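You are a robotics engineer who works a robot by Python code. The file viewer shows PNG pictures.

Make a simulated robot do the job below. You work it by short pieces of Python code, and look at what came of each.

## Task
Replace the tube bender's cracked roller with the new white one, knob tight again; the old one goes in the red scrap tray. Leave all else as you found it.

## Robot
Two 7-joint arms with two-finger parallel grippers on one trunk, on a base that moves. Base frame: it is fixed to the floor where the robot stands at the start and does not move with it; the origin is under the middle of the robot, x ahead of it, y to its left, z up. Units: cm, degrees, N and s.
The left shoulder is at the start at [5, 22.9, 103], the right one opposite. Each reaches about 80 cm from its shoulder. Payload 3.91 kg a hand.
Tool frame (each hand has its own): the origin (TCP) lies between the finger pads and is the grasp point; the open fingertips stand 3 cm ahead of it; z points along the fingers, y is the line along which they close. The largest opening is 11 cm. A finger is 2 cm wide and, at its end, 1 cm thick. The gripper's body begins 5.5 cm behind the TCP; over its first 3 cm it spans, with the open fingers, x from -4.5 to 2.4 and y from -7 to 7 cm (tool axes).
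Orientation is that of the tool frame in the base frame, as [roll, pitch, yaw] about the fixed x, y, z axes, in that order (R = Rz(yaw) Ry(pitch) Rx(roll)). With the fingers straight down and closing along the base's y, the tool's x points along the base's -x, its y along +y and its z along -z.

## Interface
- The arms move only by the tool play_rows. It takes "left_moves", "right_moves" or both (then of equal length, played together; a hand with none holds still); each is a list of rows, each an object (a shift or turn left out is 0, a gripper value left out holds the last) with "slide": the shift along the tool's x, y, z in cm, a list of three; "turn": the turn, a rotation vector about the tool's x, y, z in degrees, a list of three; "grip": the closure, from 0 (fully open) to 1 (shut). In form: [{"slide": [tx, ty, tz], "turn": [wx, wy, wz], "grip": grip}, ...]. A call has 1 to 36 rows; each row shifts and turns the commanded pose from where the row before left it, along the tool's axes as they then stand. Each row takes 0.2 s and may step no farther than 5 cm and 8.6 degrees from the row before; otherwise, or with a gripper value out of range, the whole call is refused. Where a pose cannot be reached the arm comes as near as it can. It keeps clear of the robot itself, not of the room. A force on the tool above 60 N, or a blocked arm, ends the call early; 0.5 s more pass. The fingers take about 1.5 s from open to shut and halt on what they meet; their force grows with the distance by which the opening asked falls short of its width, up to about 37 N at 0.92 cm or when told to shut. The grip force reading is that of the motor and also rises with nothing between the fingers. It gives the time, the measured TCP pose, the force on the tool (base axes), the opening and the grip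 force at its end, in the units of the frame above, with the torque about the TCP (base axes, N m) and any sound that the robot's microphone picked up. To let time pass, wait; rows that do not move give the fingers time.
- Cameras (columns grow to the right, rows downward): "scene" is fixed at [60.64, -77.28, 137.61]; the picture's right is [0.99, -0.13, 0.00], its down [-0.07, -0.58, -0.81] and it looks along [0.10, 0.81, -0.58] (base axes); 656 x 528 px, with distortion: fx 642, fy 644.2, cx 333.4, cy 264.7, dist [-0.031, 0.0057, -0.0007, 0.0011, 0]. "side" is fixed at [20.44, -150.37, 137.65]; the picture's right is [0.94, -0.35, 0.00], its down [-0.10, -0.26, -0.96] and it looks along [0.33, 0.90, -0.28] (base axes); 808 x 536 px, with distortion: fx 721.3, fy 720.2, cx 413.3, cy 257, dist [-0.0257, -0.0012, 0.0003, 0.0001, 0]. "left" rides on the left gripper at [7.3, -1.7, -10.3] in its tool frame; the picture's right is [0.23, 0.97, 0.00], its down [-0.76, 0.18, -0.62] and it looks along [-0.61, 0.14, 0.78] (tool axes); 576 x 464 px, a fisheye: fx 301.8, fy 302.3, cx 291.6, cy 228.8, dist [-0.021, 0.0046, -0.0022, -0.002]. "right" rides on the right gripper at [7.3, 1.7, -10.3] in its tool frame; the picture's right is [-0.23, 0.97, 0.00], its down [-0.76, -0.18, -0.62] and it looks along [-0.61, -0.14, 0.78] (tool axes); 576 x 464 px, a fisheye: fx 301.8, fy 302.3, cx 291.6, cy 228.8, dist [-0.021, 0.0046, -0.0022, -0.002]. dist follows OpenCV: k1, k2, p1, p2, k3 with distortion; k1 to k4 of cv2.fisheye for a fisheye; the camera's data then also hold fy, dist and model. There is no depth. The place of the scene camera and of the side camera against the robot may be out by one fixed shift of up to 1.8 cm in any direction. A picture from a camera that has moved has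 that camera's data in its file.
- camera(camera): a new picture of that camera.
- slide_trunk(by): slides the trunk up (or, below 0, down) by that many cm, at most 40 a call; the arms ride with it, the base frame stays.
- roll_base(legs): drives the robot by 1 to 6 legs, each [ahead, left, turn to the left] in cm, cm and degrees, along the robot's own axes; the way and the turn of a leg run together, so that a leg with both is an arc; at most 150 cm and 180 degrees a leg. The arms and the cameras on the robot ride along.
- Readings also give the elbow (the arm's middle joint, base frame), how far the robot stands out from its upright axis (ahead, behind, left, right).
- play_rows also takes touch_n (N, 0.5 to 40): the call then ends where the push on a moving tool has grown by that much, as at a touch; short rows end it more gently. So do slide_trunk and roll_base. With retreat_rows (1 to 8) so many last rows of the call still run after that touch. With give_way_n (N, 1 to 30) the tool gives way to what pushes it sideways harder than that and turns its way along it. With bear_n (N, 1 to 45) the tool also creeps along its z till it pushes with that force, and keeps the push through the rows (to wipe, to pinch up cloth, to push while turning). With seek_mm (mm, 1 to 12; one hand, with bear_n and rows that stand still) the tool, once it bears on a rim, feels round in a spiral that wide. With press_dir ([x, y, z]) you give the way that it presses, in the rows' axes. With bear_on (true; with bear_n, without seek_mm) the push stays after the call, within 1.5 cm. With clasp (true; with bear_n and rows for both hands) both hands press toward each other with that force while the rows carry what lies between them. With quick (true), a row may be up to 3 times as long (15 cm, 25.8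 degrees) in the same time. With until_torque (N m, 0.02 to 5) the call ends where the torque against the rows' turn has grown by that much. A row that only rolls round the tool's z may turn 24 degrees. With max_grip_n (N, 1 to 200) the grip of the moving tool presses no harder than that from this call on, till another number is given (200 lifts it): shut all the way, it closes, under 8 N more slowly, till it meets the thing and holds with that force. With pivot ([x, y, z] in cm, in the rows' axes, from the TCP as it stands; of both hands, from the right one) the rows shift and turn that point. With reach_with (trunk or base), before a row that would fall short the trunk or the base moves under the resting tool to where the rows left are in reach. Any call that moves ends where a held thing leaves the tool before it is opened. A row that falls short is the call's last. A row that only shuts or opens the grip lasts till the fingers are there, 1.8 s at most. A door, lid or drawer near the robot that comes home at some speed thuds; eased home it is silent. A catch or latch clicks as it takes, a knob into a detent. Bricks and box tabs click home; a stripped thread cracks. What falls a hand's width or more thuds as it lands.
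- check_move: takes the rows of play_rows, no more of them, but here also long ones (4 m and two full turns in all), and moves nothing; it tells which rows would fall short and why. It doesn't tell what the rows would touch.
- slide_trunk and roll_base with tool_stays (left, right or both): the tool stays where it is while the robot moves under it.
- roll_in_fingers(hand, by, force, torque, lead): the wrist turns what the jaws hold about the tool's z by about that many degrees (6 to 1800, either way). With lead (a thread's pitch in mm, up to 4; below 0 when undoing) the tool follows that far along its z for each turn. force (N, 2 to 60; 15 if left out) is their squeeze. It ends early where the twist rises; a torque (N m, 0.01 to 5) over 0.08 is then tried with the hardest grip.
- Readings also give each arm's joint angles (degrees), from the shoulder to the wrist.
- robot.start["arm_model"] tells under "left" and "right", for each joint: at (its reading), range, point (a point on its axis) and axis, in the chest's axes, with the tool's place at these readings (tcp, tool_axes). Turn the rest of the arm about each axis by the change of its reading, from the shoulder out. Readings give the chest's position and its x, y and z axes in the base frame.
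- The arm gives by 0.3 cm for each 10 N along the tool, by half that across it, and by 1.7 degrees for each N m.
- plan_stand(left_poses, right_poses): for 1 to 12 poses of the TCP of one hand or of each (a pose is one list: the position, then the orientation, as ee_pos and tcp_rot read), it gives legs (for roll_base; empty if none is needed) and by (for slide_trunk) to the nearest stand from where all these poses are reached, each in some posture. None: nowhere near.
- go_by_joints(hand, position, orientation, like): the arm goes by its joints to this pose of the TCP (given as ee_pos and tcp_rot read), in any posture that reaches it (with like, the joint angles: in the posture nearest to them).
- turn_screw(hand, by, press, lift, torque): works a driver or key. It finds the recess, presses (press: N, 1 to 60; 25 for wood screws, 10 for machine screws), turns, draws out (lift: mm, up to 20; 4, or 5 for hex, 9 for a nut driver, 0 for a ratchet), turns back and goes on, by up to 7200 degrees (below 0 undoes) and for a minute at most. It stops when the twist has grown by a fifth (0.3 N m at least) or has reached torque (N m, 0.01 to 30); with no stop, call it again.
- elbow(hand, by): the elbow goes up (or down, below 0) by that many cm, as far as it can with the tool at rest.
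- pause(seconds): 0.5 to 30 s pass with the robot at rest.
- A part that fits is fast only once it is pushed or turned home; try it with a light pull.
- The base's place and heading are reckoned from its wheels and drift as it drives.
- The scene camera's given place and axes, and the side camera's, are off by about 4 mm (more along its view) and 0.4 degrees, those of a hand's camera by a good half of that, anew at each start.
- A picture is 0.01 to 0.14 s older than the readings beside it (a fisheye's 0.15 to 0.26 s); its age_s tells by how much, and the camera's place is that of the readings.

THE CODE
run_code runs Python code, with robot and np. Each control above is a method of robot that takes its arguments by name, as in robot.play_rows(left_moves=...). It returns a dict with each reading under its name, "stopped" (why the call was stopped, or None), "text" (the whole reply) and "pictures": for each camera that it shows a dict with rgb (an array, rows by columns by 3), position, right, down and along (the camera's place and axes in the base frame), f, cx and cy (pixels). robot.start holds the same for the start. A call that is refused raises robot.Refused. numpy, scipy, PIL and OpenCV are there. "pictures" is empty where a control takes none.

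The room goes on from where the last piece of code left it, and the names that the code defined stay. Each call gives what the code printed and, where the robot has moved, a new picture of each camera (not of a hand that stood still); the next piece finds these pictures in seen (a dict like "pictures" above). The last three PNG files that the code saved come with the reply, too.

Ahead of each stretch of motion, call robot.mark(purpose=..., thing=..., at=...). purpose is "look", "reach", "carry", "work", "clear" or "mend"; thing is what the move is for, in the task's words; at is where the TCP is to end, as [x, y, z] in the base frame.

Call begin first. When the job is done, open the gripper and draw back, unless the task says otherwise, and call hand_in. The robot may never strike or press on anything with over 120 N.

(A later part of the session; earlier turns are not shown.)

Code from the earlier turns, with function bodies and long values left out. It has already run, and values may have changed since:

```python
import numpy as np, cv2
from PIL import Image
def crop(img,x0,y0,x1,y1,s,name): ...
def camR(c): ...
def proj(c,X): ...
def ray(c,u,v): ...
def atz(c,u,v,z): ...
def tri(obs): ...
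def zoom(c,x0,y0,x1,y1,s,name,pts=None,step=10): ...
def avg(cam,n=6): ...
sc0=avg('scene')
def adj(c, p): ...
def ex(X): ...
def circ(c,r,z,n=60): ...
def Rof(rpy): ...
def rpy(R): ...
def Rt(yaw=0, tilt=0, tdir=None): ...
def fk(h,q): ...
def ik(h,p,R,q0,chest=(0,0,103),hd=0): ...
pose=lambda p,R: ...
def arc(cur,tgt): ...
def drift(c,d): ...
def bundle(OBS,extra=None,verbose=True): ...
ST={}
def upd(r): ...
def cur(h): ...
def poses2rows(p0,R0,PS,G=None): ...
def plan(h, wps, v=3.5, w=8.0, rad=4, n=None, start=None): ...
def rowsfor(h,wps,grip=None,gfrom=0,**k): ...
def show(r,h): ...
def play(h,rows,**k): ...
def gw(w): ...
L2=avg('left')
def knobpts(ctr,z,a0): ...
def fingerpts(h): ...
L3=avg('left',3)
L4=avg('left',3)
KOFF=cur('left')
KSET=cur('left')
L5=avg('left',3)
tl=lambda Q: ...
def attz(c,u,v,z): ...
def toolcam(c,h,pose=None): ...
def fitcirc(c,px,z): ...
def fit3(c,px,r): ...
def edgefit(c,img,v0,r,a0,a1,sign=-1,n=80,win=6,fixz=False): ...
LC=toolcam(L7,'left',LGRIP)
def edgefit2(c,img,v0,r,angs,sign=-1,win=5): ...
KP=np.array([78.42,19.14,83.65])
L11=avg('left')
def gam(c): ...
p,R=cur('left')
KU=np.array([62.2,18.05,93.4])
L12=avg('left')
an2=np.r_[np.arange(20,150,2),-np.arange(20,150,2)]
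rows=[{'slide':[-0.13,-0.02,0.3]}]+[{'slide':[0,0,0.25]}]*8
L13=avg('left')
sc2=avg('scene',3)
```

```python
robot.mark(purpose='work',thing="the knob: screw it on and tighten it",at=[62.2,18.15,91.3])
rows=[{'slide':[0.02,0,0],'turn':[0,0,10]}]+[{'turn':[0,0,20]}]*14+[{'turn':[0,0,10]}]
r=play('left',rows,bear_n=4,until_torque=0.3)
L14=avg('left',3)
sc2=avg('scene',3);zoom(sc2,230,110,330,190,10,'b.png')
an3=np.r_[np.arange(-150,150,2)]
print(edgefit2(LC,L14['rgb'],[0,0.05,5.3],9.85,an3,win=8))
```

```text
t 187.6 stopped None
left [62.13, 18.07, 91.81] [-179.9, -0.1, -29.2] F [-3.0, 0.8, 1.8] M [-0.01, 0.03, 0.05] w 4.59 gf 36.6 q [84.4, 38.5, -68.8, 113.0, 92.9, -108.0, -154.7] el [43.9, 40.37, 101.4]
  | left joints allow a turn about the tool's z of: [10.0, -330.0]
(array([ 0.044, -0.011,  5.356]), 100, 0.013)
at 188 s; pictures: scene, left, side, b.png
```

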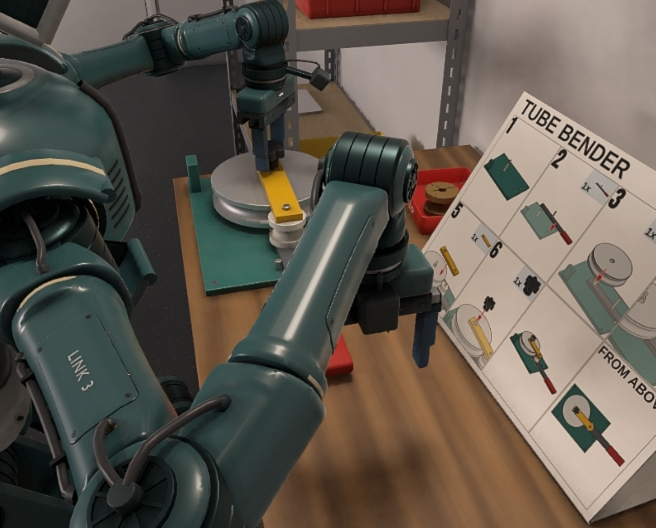

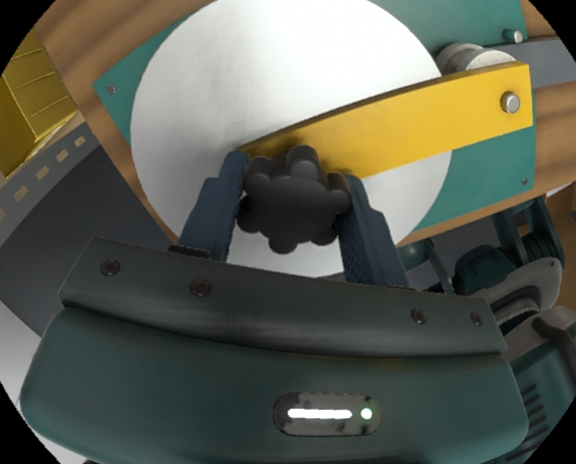

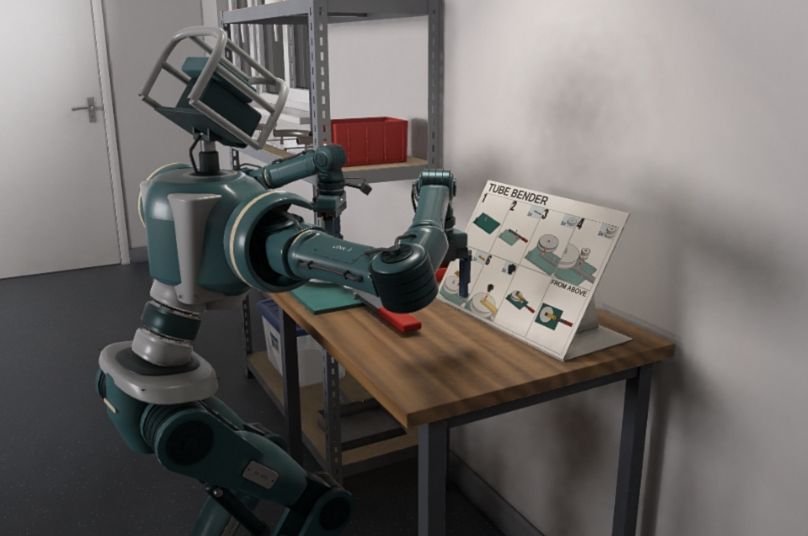

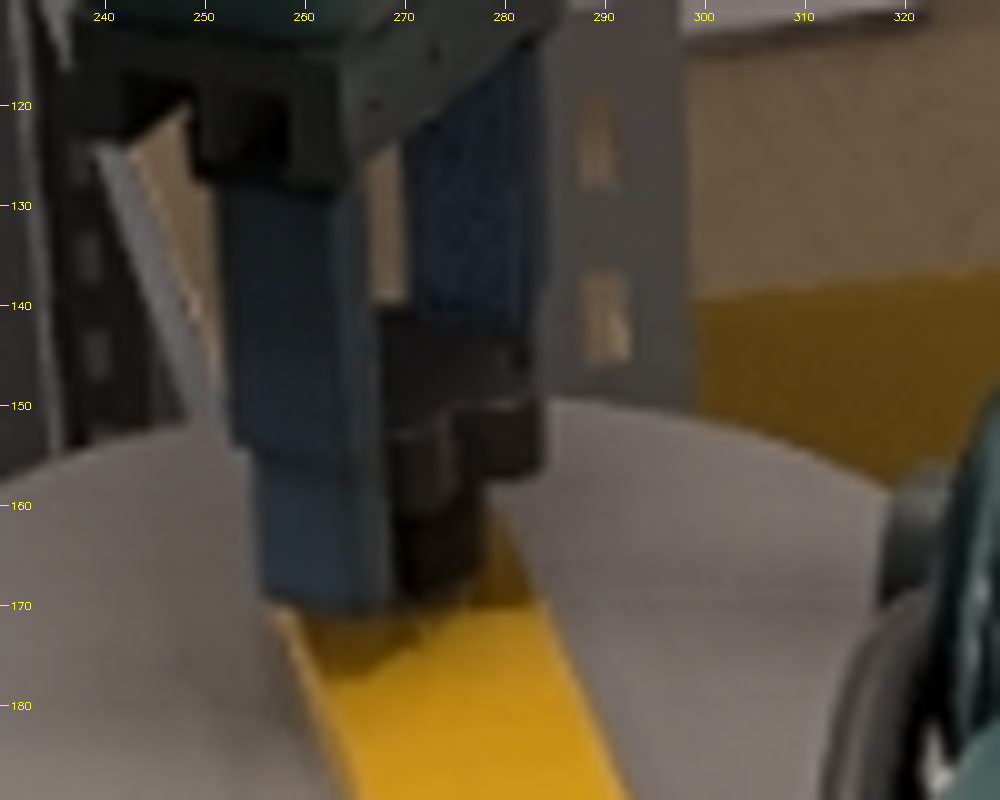

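```python
def stroke(deg=300,step=20,tq=0.25):
    p,R=cur('left'); F=np.array(ST['left_ft_force']); F[2]=0
    sh=(R.T@(F*0.008)).tolist()
    back=[{'grip':gw(6.3)},{'slide':sh,'turn':[0,0,-12]}]+[{'turn':[0,0,-23]}]*12+[{'turn':[0,0,-12]},{'grip':1.0}]
    r=upd(robot.play_rows(left_moves=back)); print('grip',r['left_ee_pos'],r['left_width'],r['left_ft_force'],r['left_moment'],r['stopped'])
    if r['stopped']: return r
    n=int(round((deg-step)/step))
    return play('left',[{'turn':[0,0,step/2]}]+[{'turn':[0,0,step]}]*n+[{'turn':[0,0,step/2]}],bear_n=3,until_torque=tq)
for i in range(3):
    r=stroke()
    if r['stopped']: break
L14=avg('left',3)
print(edgefit2(LC,L14['rgb'],[0,0.05,5.0],9.85,an3,win=8))
sc2=avg('scene',3);zoom(sc2,230,110,330,190,10,'b.png')
```

```text
grip [62.17, 18.22, 91.64] 4.6 [0.1, -0.7, 1.2] [0.0, -0.02, -0.01] None
t 196.3 stopped None
left [62.1, 18.15, 91.44] [180.0, -0.2, -29.2] F [-0.3, -0.2, 1.6] M [0.05, -0.01, 0.0] w 4.6 gf 37.2 q [85.3, 39.0, -70.4, 113.3, 93.2, -106.6, -154.7] el [43.82, 40.2, 101.92]
  | left joints allow a turn about the tool's z of: [10.0, -330.0]
grip [62.11, 18.08, 91.41] 4.6 [-0.2, 0.4, 0.0] [0.01, 0.05, 0.04] None
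t 204.7 stopped None
left [62.18, 18.12, 91.33] [179.7, 0.0, -29.6] F [-0.2, -0.3, 2.0] M [-0.04, 0.02, 0.04] w 4.6 gf 36.5 q [86.6, 39.3, -71.9, 113.0, 94.0, -105.6, -155.3] el [43.96, 40.16, 102.09]
  | left joints allow a turn about the tool's z of: [10.0, -330.0]
grip [62.15, 18.08, 91.12] 4.6 [0.7, 0.6, 1.0] [0.0, 0.01, -0.03] None
t 213.1 stopped None
left [62.06, 18.1, 91.05] [180.0, 0.0, -29.6] F [1.3, -0.9, 2.3] M [0.03, 0.02, 0.05] w 4.6 gf 36.8 q [85.1, 39.2, -70.9, 113.4, 92.9, -106.1, -155.3] el [43.87, 40.05, 101.23]
  | left joints allow a turn about the tool's z of: [10.0, -330.0]
(array([ 0.079, -0.008,  4.584]), 97, 0.002)
at 213 s; pictures: scene, left, side, b.png
```

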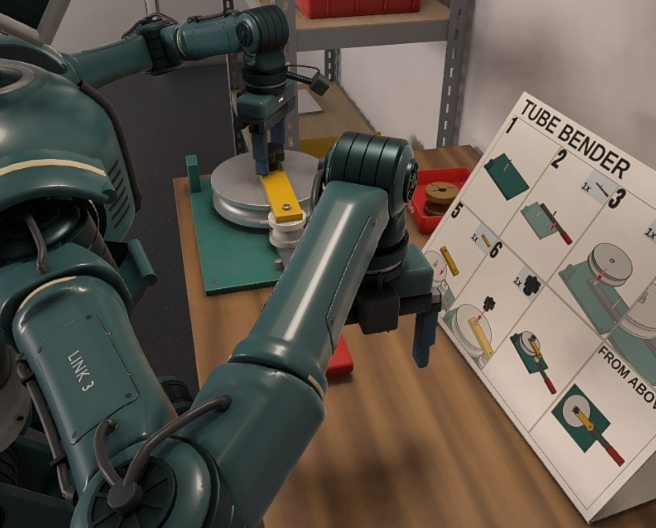

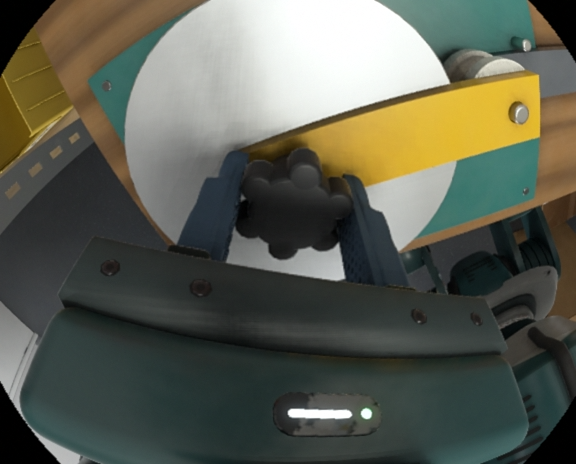

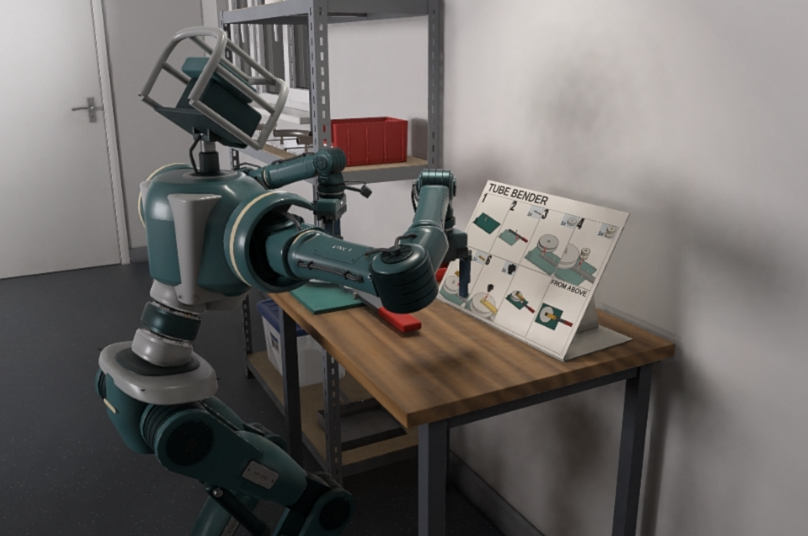

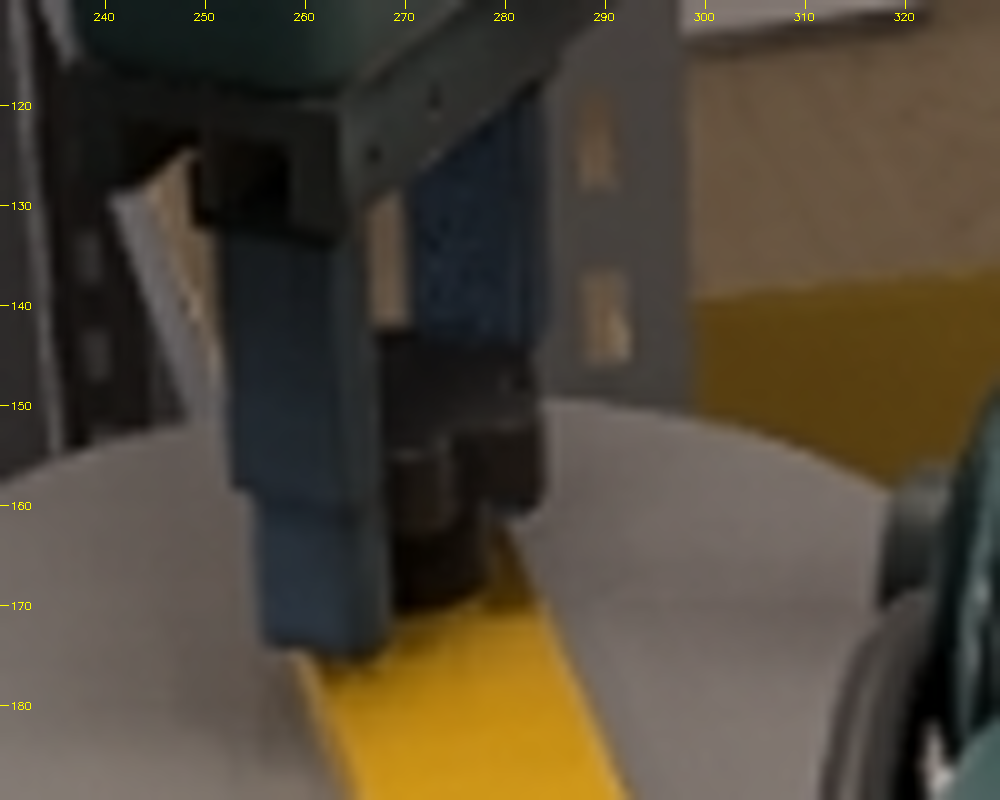

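```python
def stroke(deg=300,step=20,tq=0.25,up=0.0,backdeg=300):
    p,R=cur('left'); F=np.array(ST['left_ft_force']); F[2]=0
    sh=(R.T@(F*0.008)+[0,0,-up]).tolist()
    m=int(np.ceil((backdeg-24)/23.5)); 
    back=[{'grip':gw(6.3)},{'slide':sh,'turn':[0,0,-12]}]+[{'turn':[0,0,-(backdeg-24)/m]}]*m+[{'turn':[0,0,-12]},{'grip':1.0}]
    r=upd(robot.play_rows(left_moves=back)); print('grip',r['left_ee_pos'],r['left_tcp_rot'],r['left_width'],r['left_ft_force'],r['left_moment'],r['stopped'])
    if r['stopped']: return r
    n=int(round((deg-step)/step))
    return play('left',[{'turn':[0,0,step/2]}]+[{'turn':[0,0,step]}]*n+[{'turn':[0,0,step/2]}],bear_n=3,until_torque=tq)
r=stroke(step=10,tq=0.3,up=0.35)
sc2=avg('scene',3);zoom(sc2,230,110,330,190,10,'b.png')
```

```text
Traceback (most recent call last):
  File "code46", line 11, in <module>
    r=stroke(step=10,tq=0.3,up=0.35)
  File "code46", line 7, in stroke
    r=upd(robot.play_rows(left_moves=back)); print('grip',r['left_ee_pos'],r['left_tcp_rot'],r['left_width'],r['left_ft_force'],r['left_moment'],r['stopped'])
          ~~~~~~~~~~~~~~~^^^^^^^^^^^^^^^^^
Refused: row 2 steps farther than a row can; nothing moved
at 213 s; pictures: scene, side
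```

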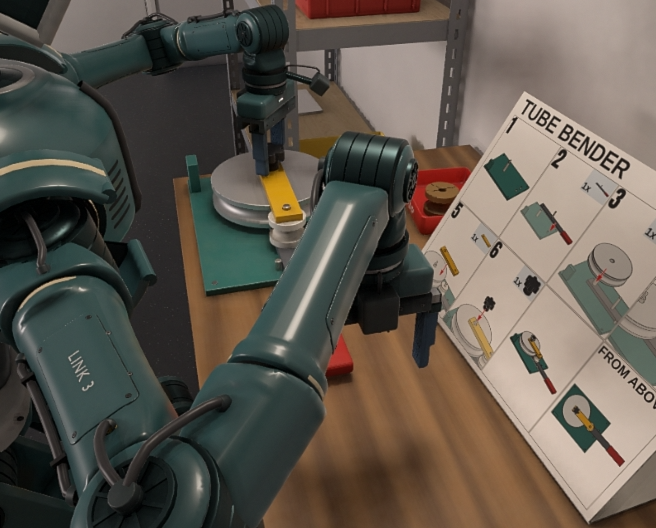

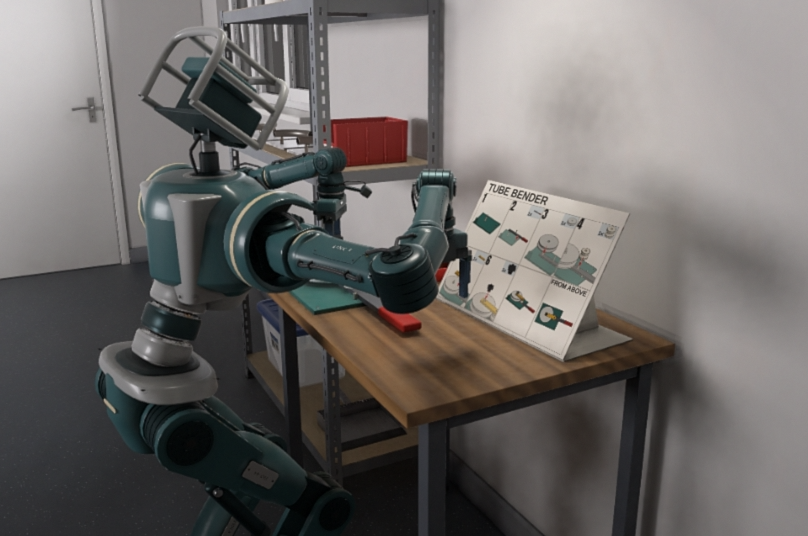

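```python
def stroke(deg=300,step=20,tq=0.25,up=0.0,backdeg=300):
    p,R=cur('left'); F=np.array(ST['left_ft_force']); F[2]=0
    sh=(R.T@(F*0.008)+[0,0,-up]).tolist()
    m=int(np.ceil((backdeg-20)/23.5)); 
    back=[{'grip':gw(6.3)},{'slide':sh,'turn':[0,0,-8]}]+[{'turn':[0,0,-(backdeg-20)/m]}]*m+[{'turn':[0,0,-12]},{'grip':1.0}]
    r=upd(robot.play_rows(left_moves=back)); print('grip',r['left_ee_pos'],r['left_tcp_rot'],r['left_width'],r['left_ft_force'],r['left_moment'],r['stopped'])
    if r['stopped']: return r
    n=int(round((deg-step)/step))
    return play('left',[{'turn':[0,0,step/2]}]+[{'turn':[0,0,step]}]*n+[{'turn':[0,0,step/2]}],bear_n=3,until_torque=tq)
r=stroke(step=10,tq=0.3,up=0.35)
sc2=avg('scene',3);zoom(sc2,230,110,330,190,10,'b.png')
```

```text
grip [62.16, 18.18, 91.38] [-180.0, 0.0, -89.5] 4.6 [0.4, 0.0, -0.6] [0.02, 0.02, -0.02] None
t 223.3 stopped stopped in row 25 (left hand): the torque grew by the amount asked; the commanded pose is now the measured one
left [62.13, 18.14, 91.18] [179.9, -0.1, 38.1] F [1.0, 0.7, 0.6] M [0.01, -0.03, -0.32] w 4.6 gf 36.3 q [88.5, 40.0, -74.9, 113.4, 94.6, -103.3, -87.8] el [43.42, 40.52, 102.97]
  | left joints allow a turn about the tool's z of: [80.0, -260.0]
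  | stopped in row 25 (left hand): the torque grew by the amount asked; the commanded pose is now the measured one
at 223 s; pictures: scene, left, side, b.png
```

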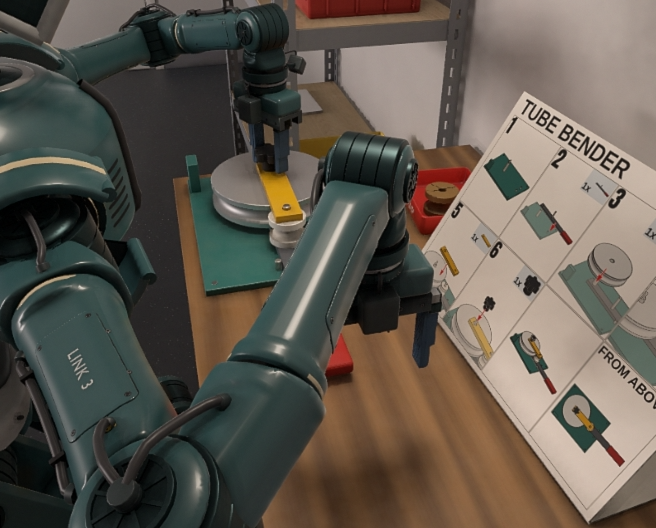

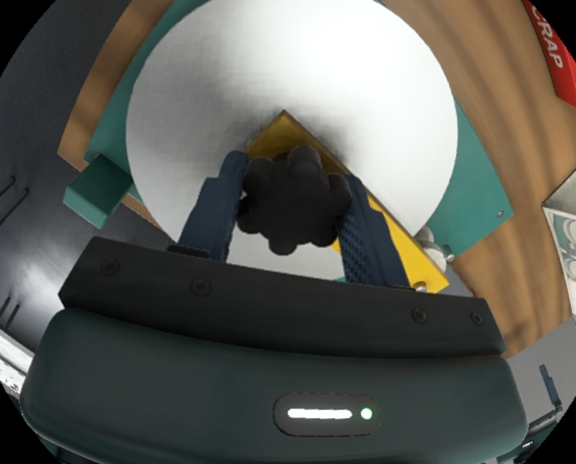

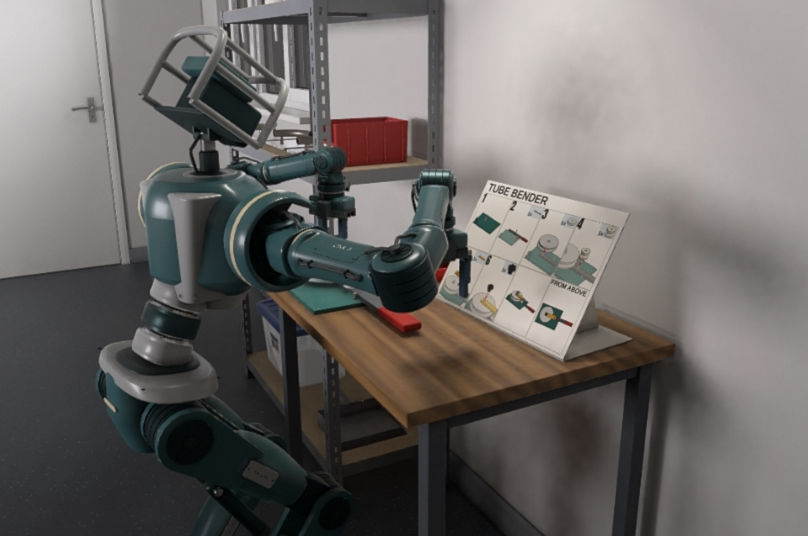

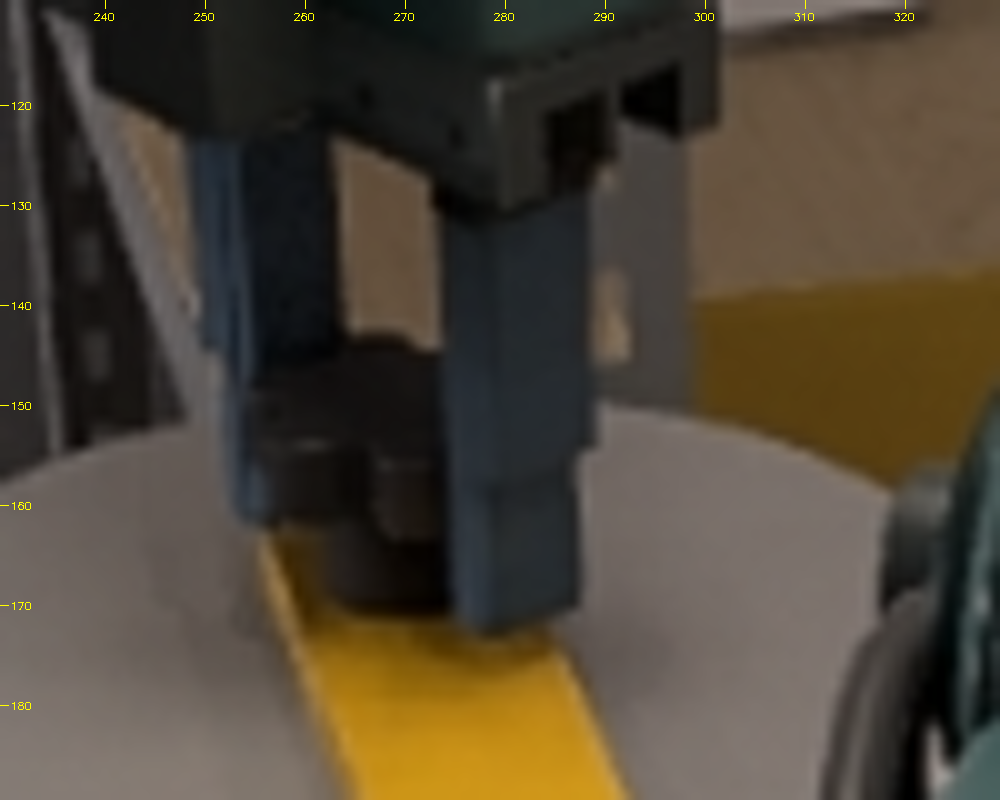

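```python
r=play('left',[{'turn':[0,0,1.5]}]*24,until_torque=1.0)
```

```text
t 225.4 stopped stopped in row 9 (left hand): the torque grew by the amount asked; the commanded pose is now the measured one
left [62.17, 18.16, 91.17] [180.0, 0.0, 29.2] F [1.3, -0.4, -0.3] M [0.03, -0.02, 0.09] w 4.6 gf 36.9 q [91.3, 40.4, -78.1, 113.3, 96.1, -101.3, -96.9] el [43.38, 40.72, 104.31]
  | left joints allow a turn about the tool's z of: [70.0, -270.0]
  | stopped in row 9 (left hand): the torque grew by the amount asked; the commanded pose is now the measured one
at 225 s; pictures: scene, left, side
```

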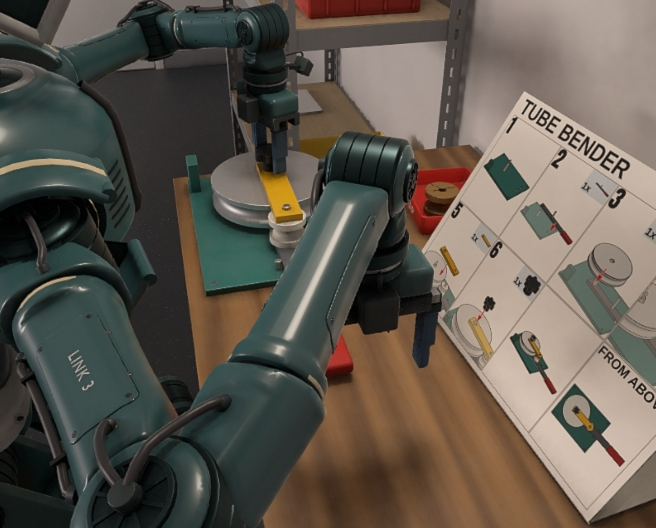

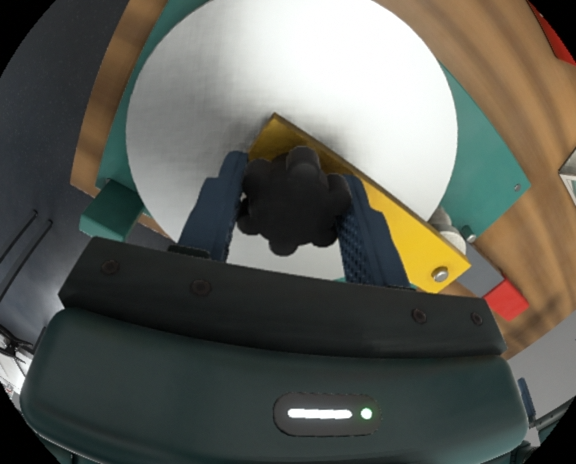

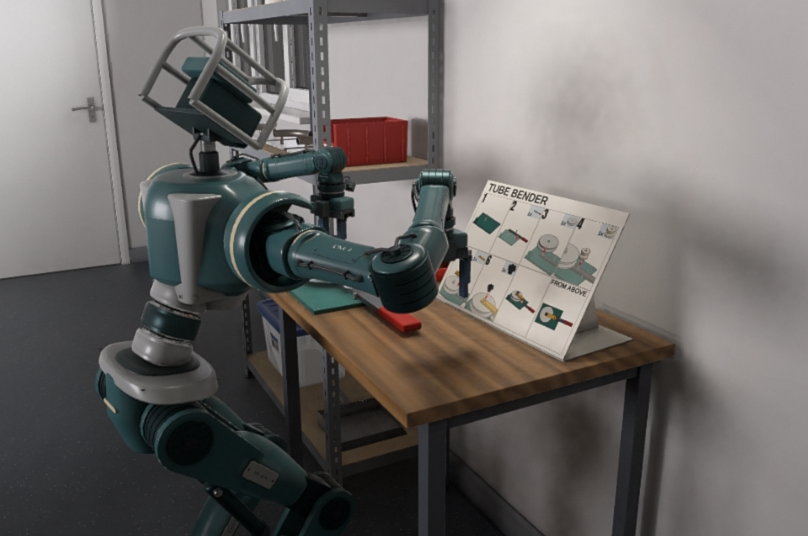

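```python
robot.mark(purpose='clear',thing="the knob",at=[54,25,104])
r=upd(robot.play_rows(left_moves=[{'grip':gw(7.0)}]))
p,R=cur('left')
rows=rowsfor('left',[(p+[0,0,7],None),([54,25,104],Rt(-110))],rad=4,grip=0.0,gfrom=0.2)
print(robot.check_move(left_moves=rows)['text'])
r=play('left',rows)
sc3=avg('scene');L15=avg('left')
A=np.concatenate([sc0['rgb'][130:280,200:340],sc3['rgb'][130:280,200:340]],1)
Image.fromarray(cv2.resize(A,None,fx=5,fy=5,interpolation=cv2.INTER_CUBIC)).save('a.png')
A=np.concatenate([sc0['rgb'][80:300,390:560],sc3['rgb'][80:300,390:560]],1)
Image.fromarray(cv2.resize(A,None,fx=4,fy=4,interpolation=cv2.INTER_CUBIC)).save('b.png')
```

```text
every row is in reach
t 228.7 stopped None
left [54.05, 24.9, 104.23] [179.9, 0.1, 70.4] F [-0.4, -0.6, 0.1] M [-0.03, 0.03, -0.03] w 10.99 gf 0.1 q [119.4, 56.9, -84.9, 116.3, 118.7, -108.4, -64.4] el [32.89, 43.82, 112.19]
  | left joints allow a turn about the tool's z of: [110.0, -260.0]
at 229 s; pictures: scene, left, side, a.png, b.png
```

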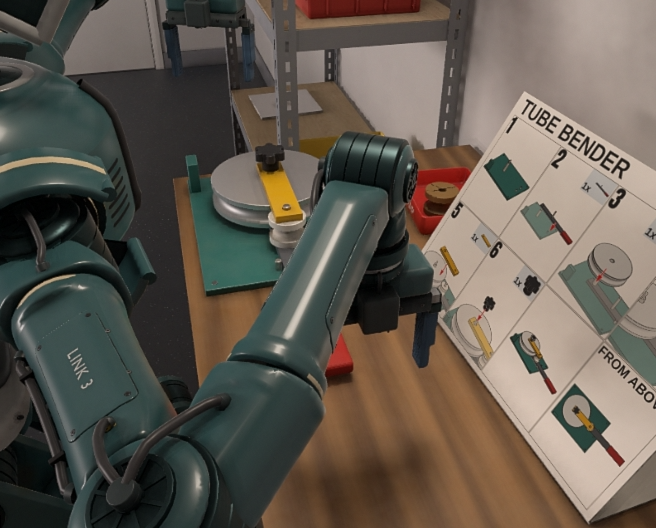

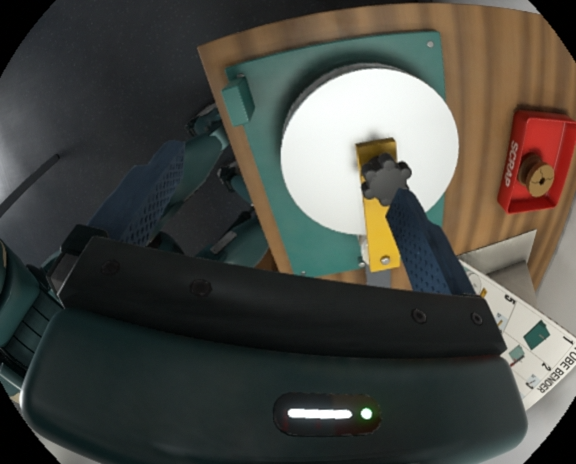

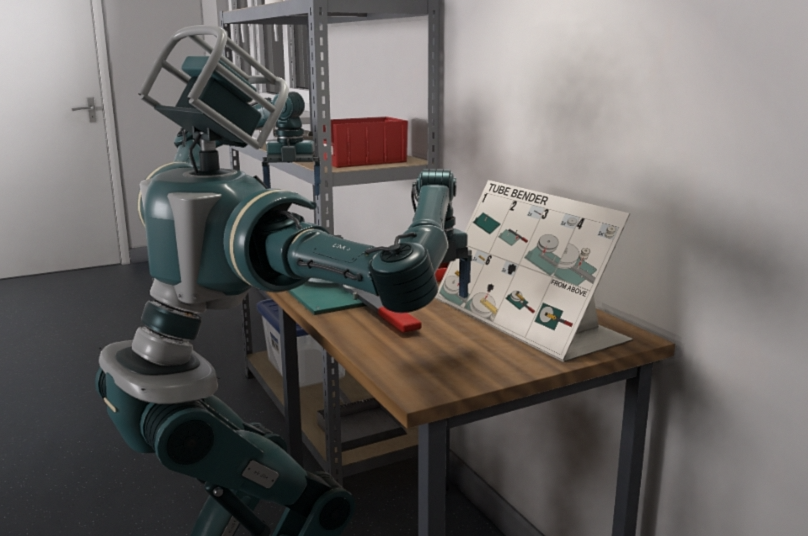

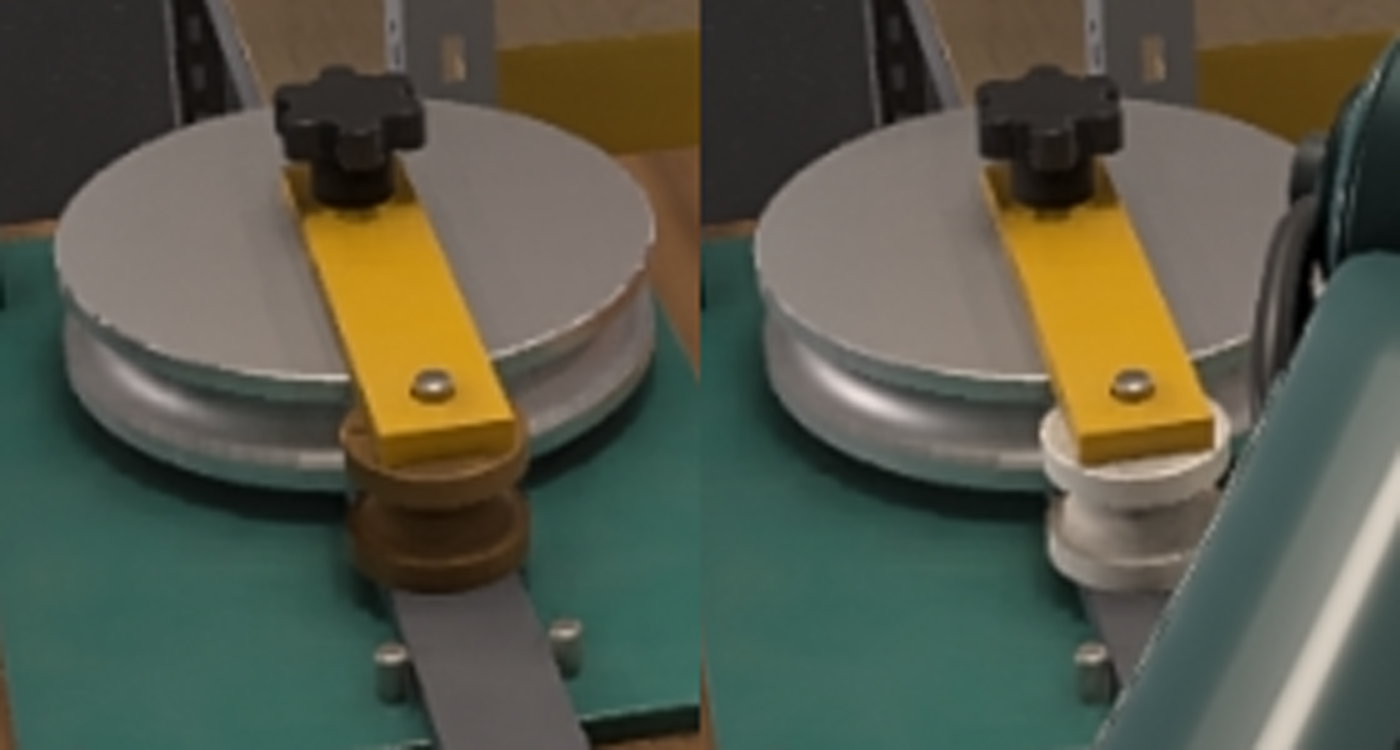

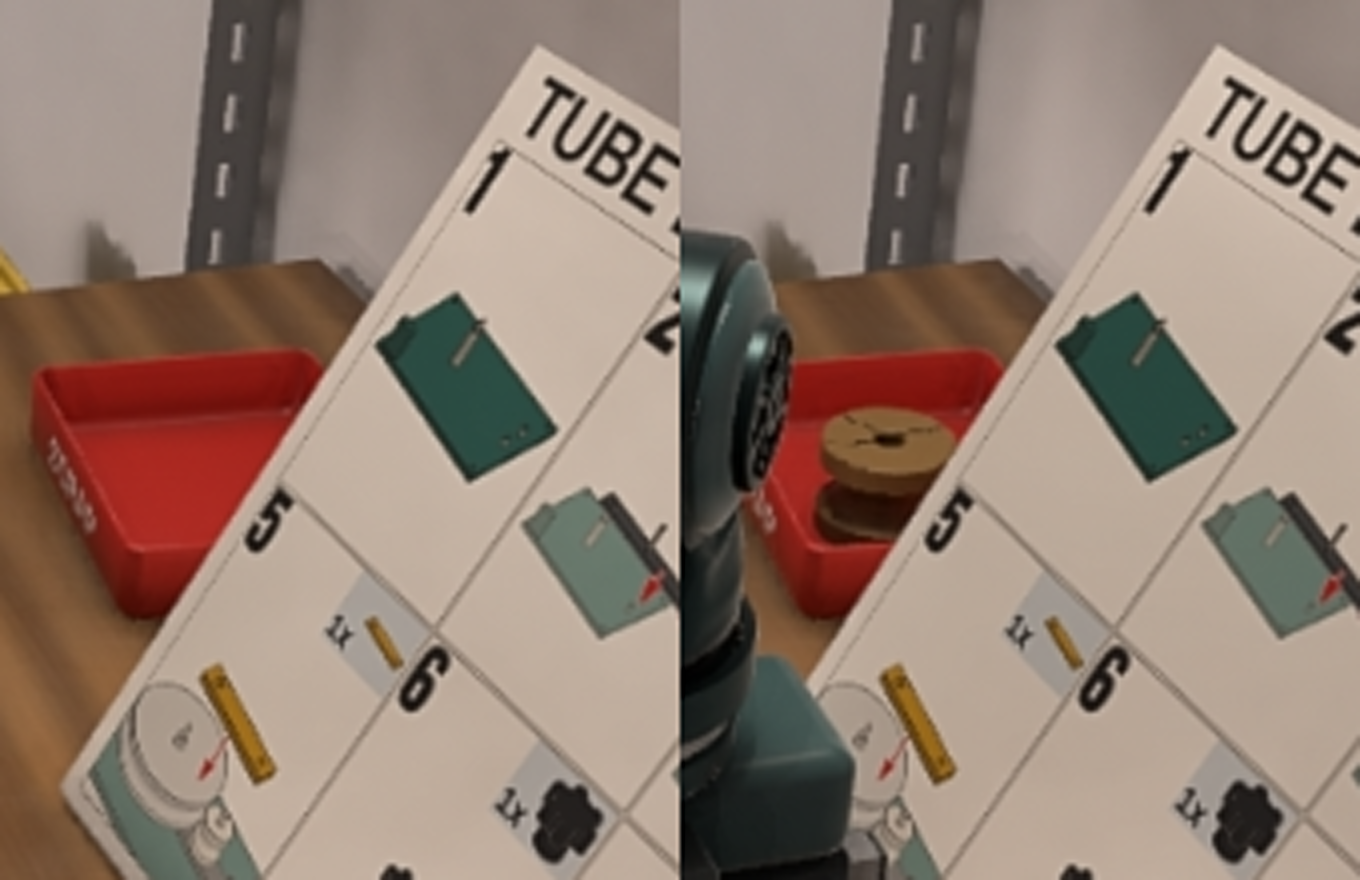

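Request:
hand_in()

```text
Handed in.
```

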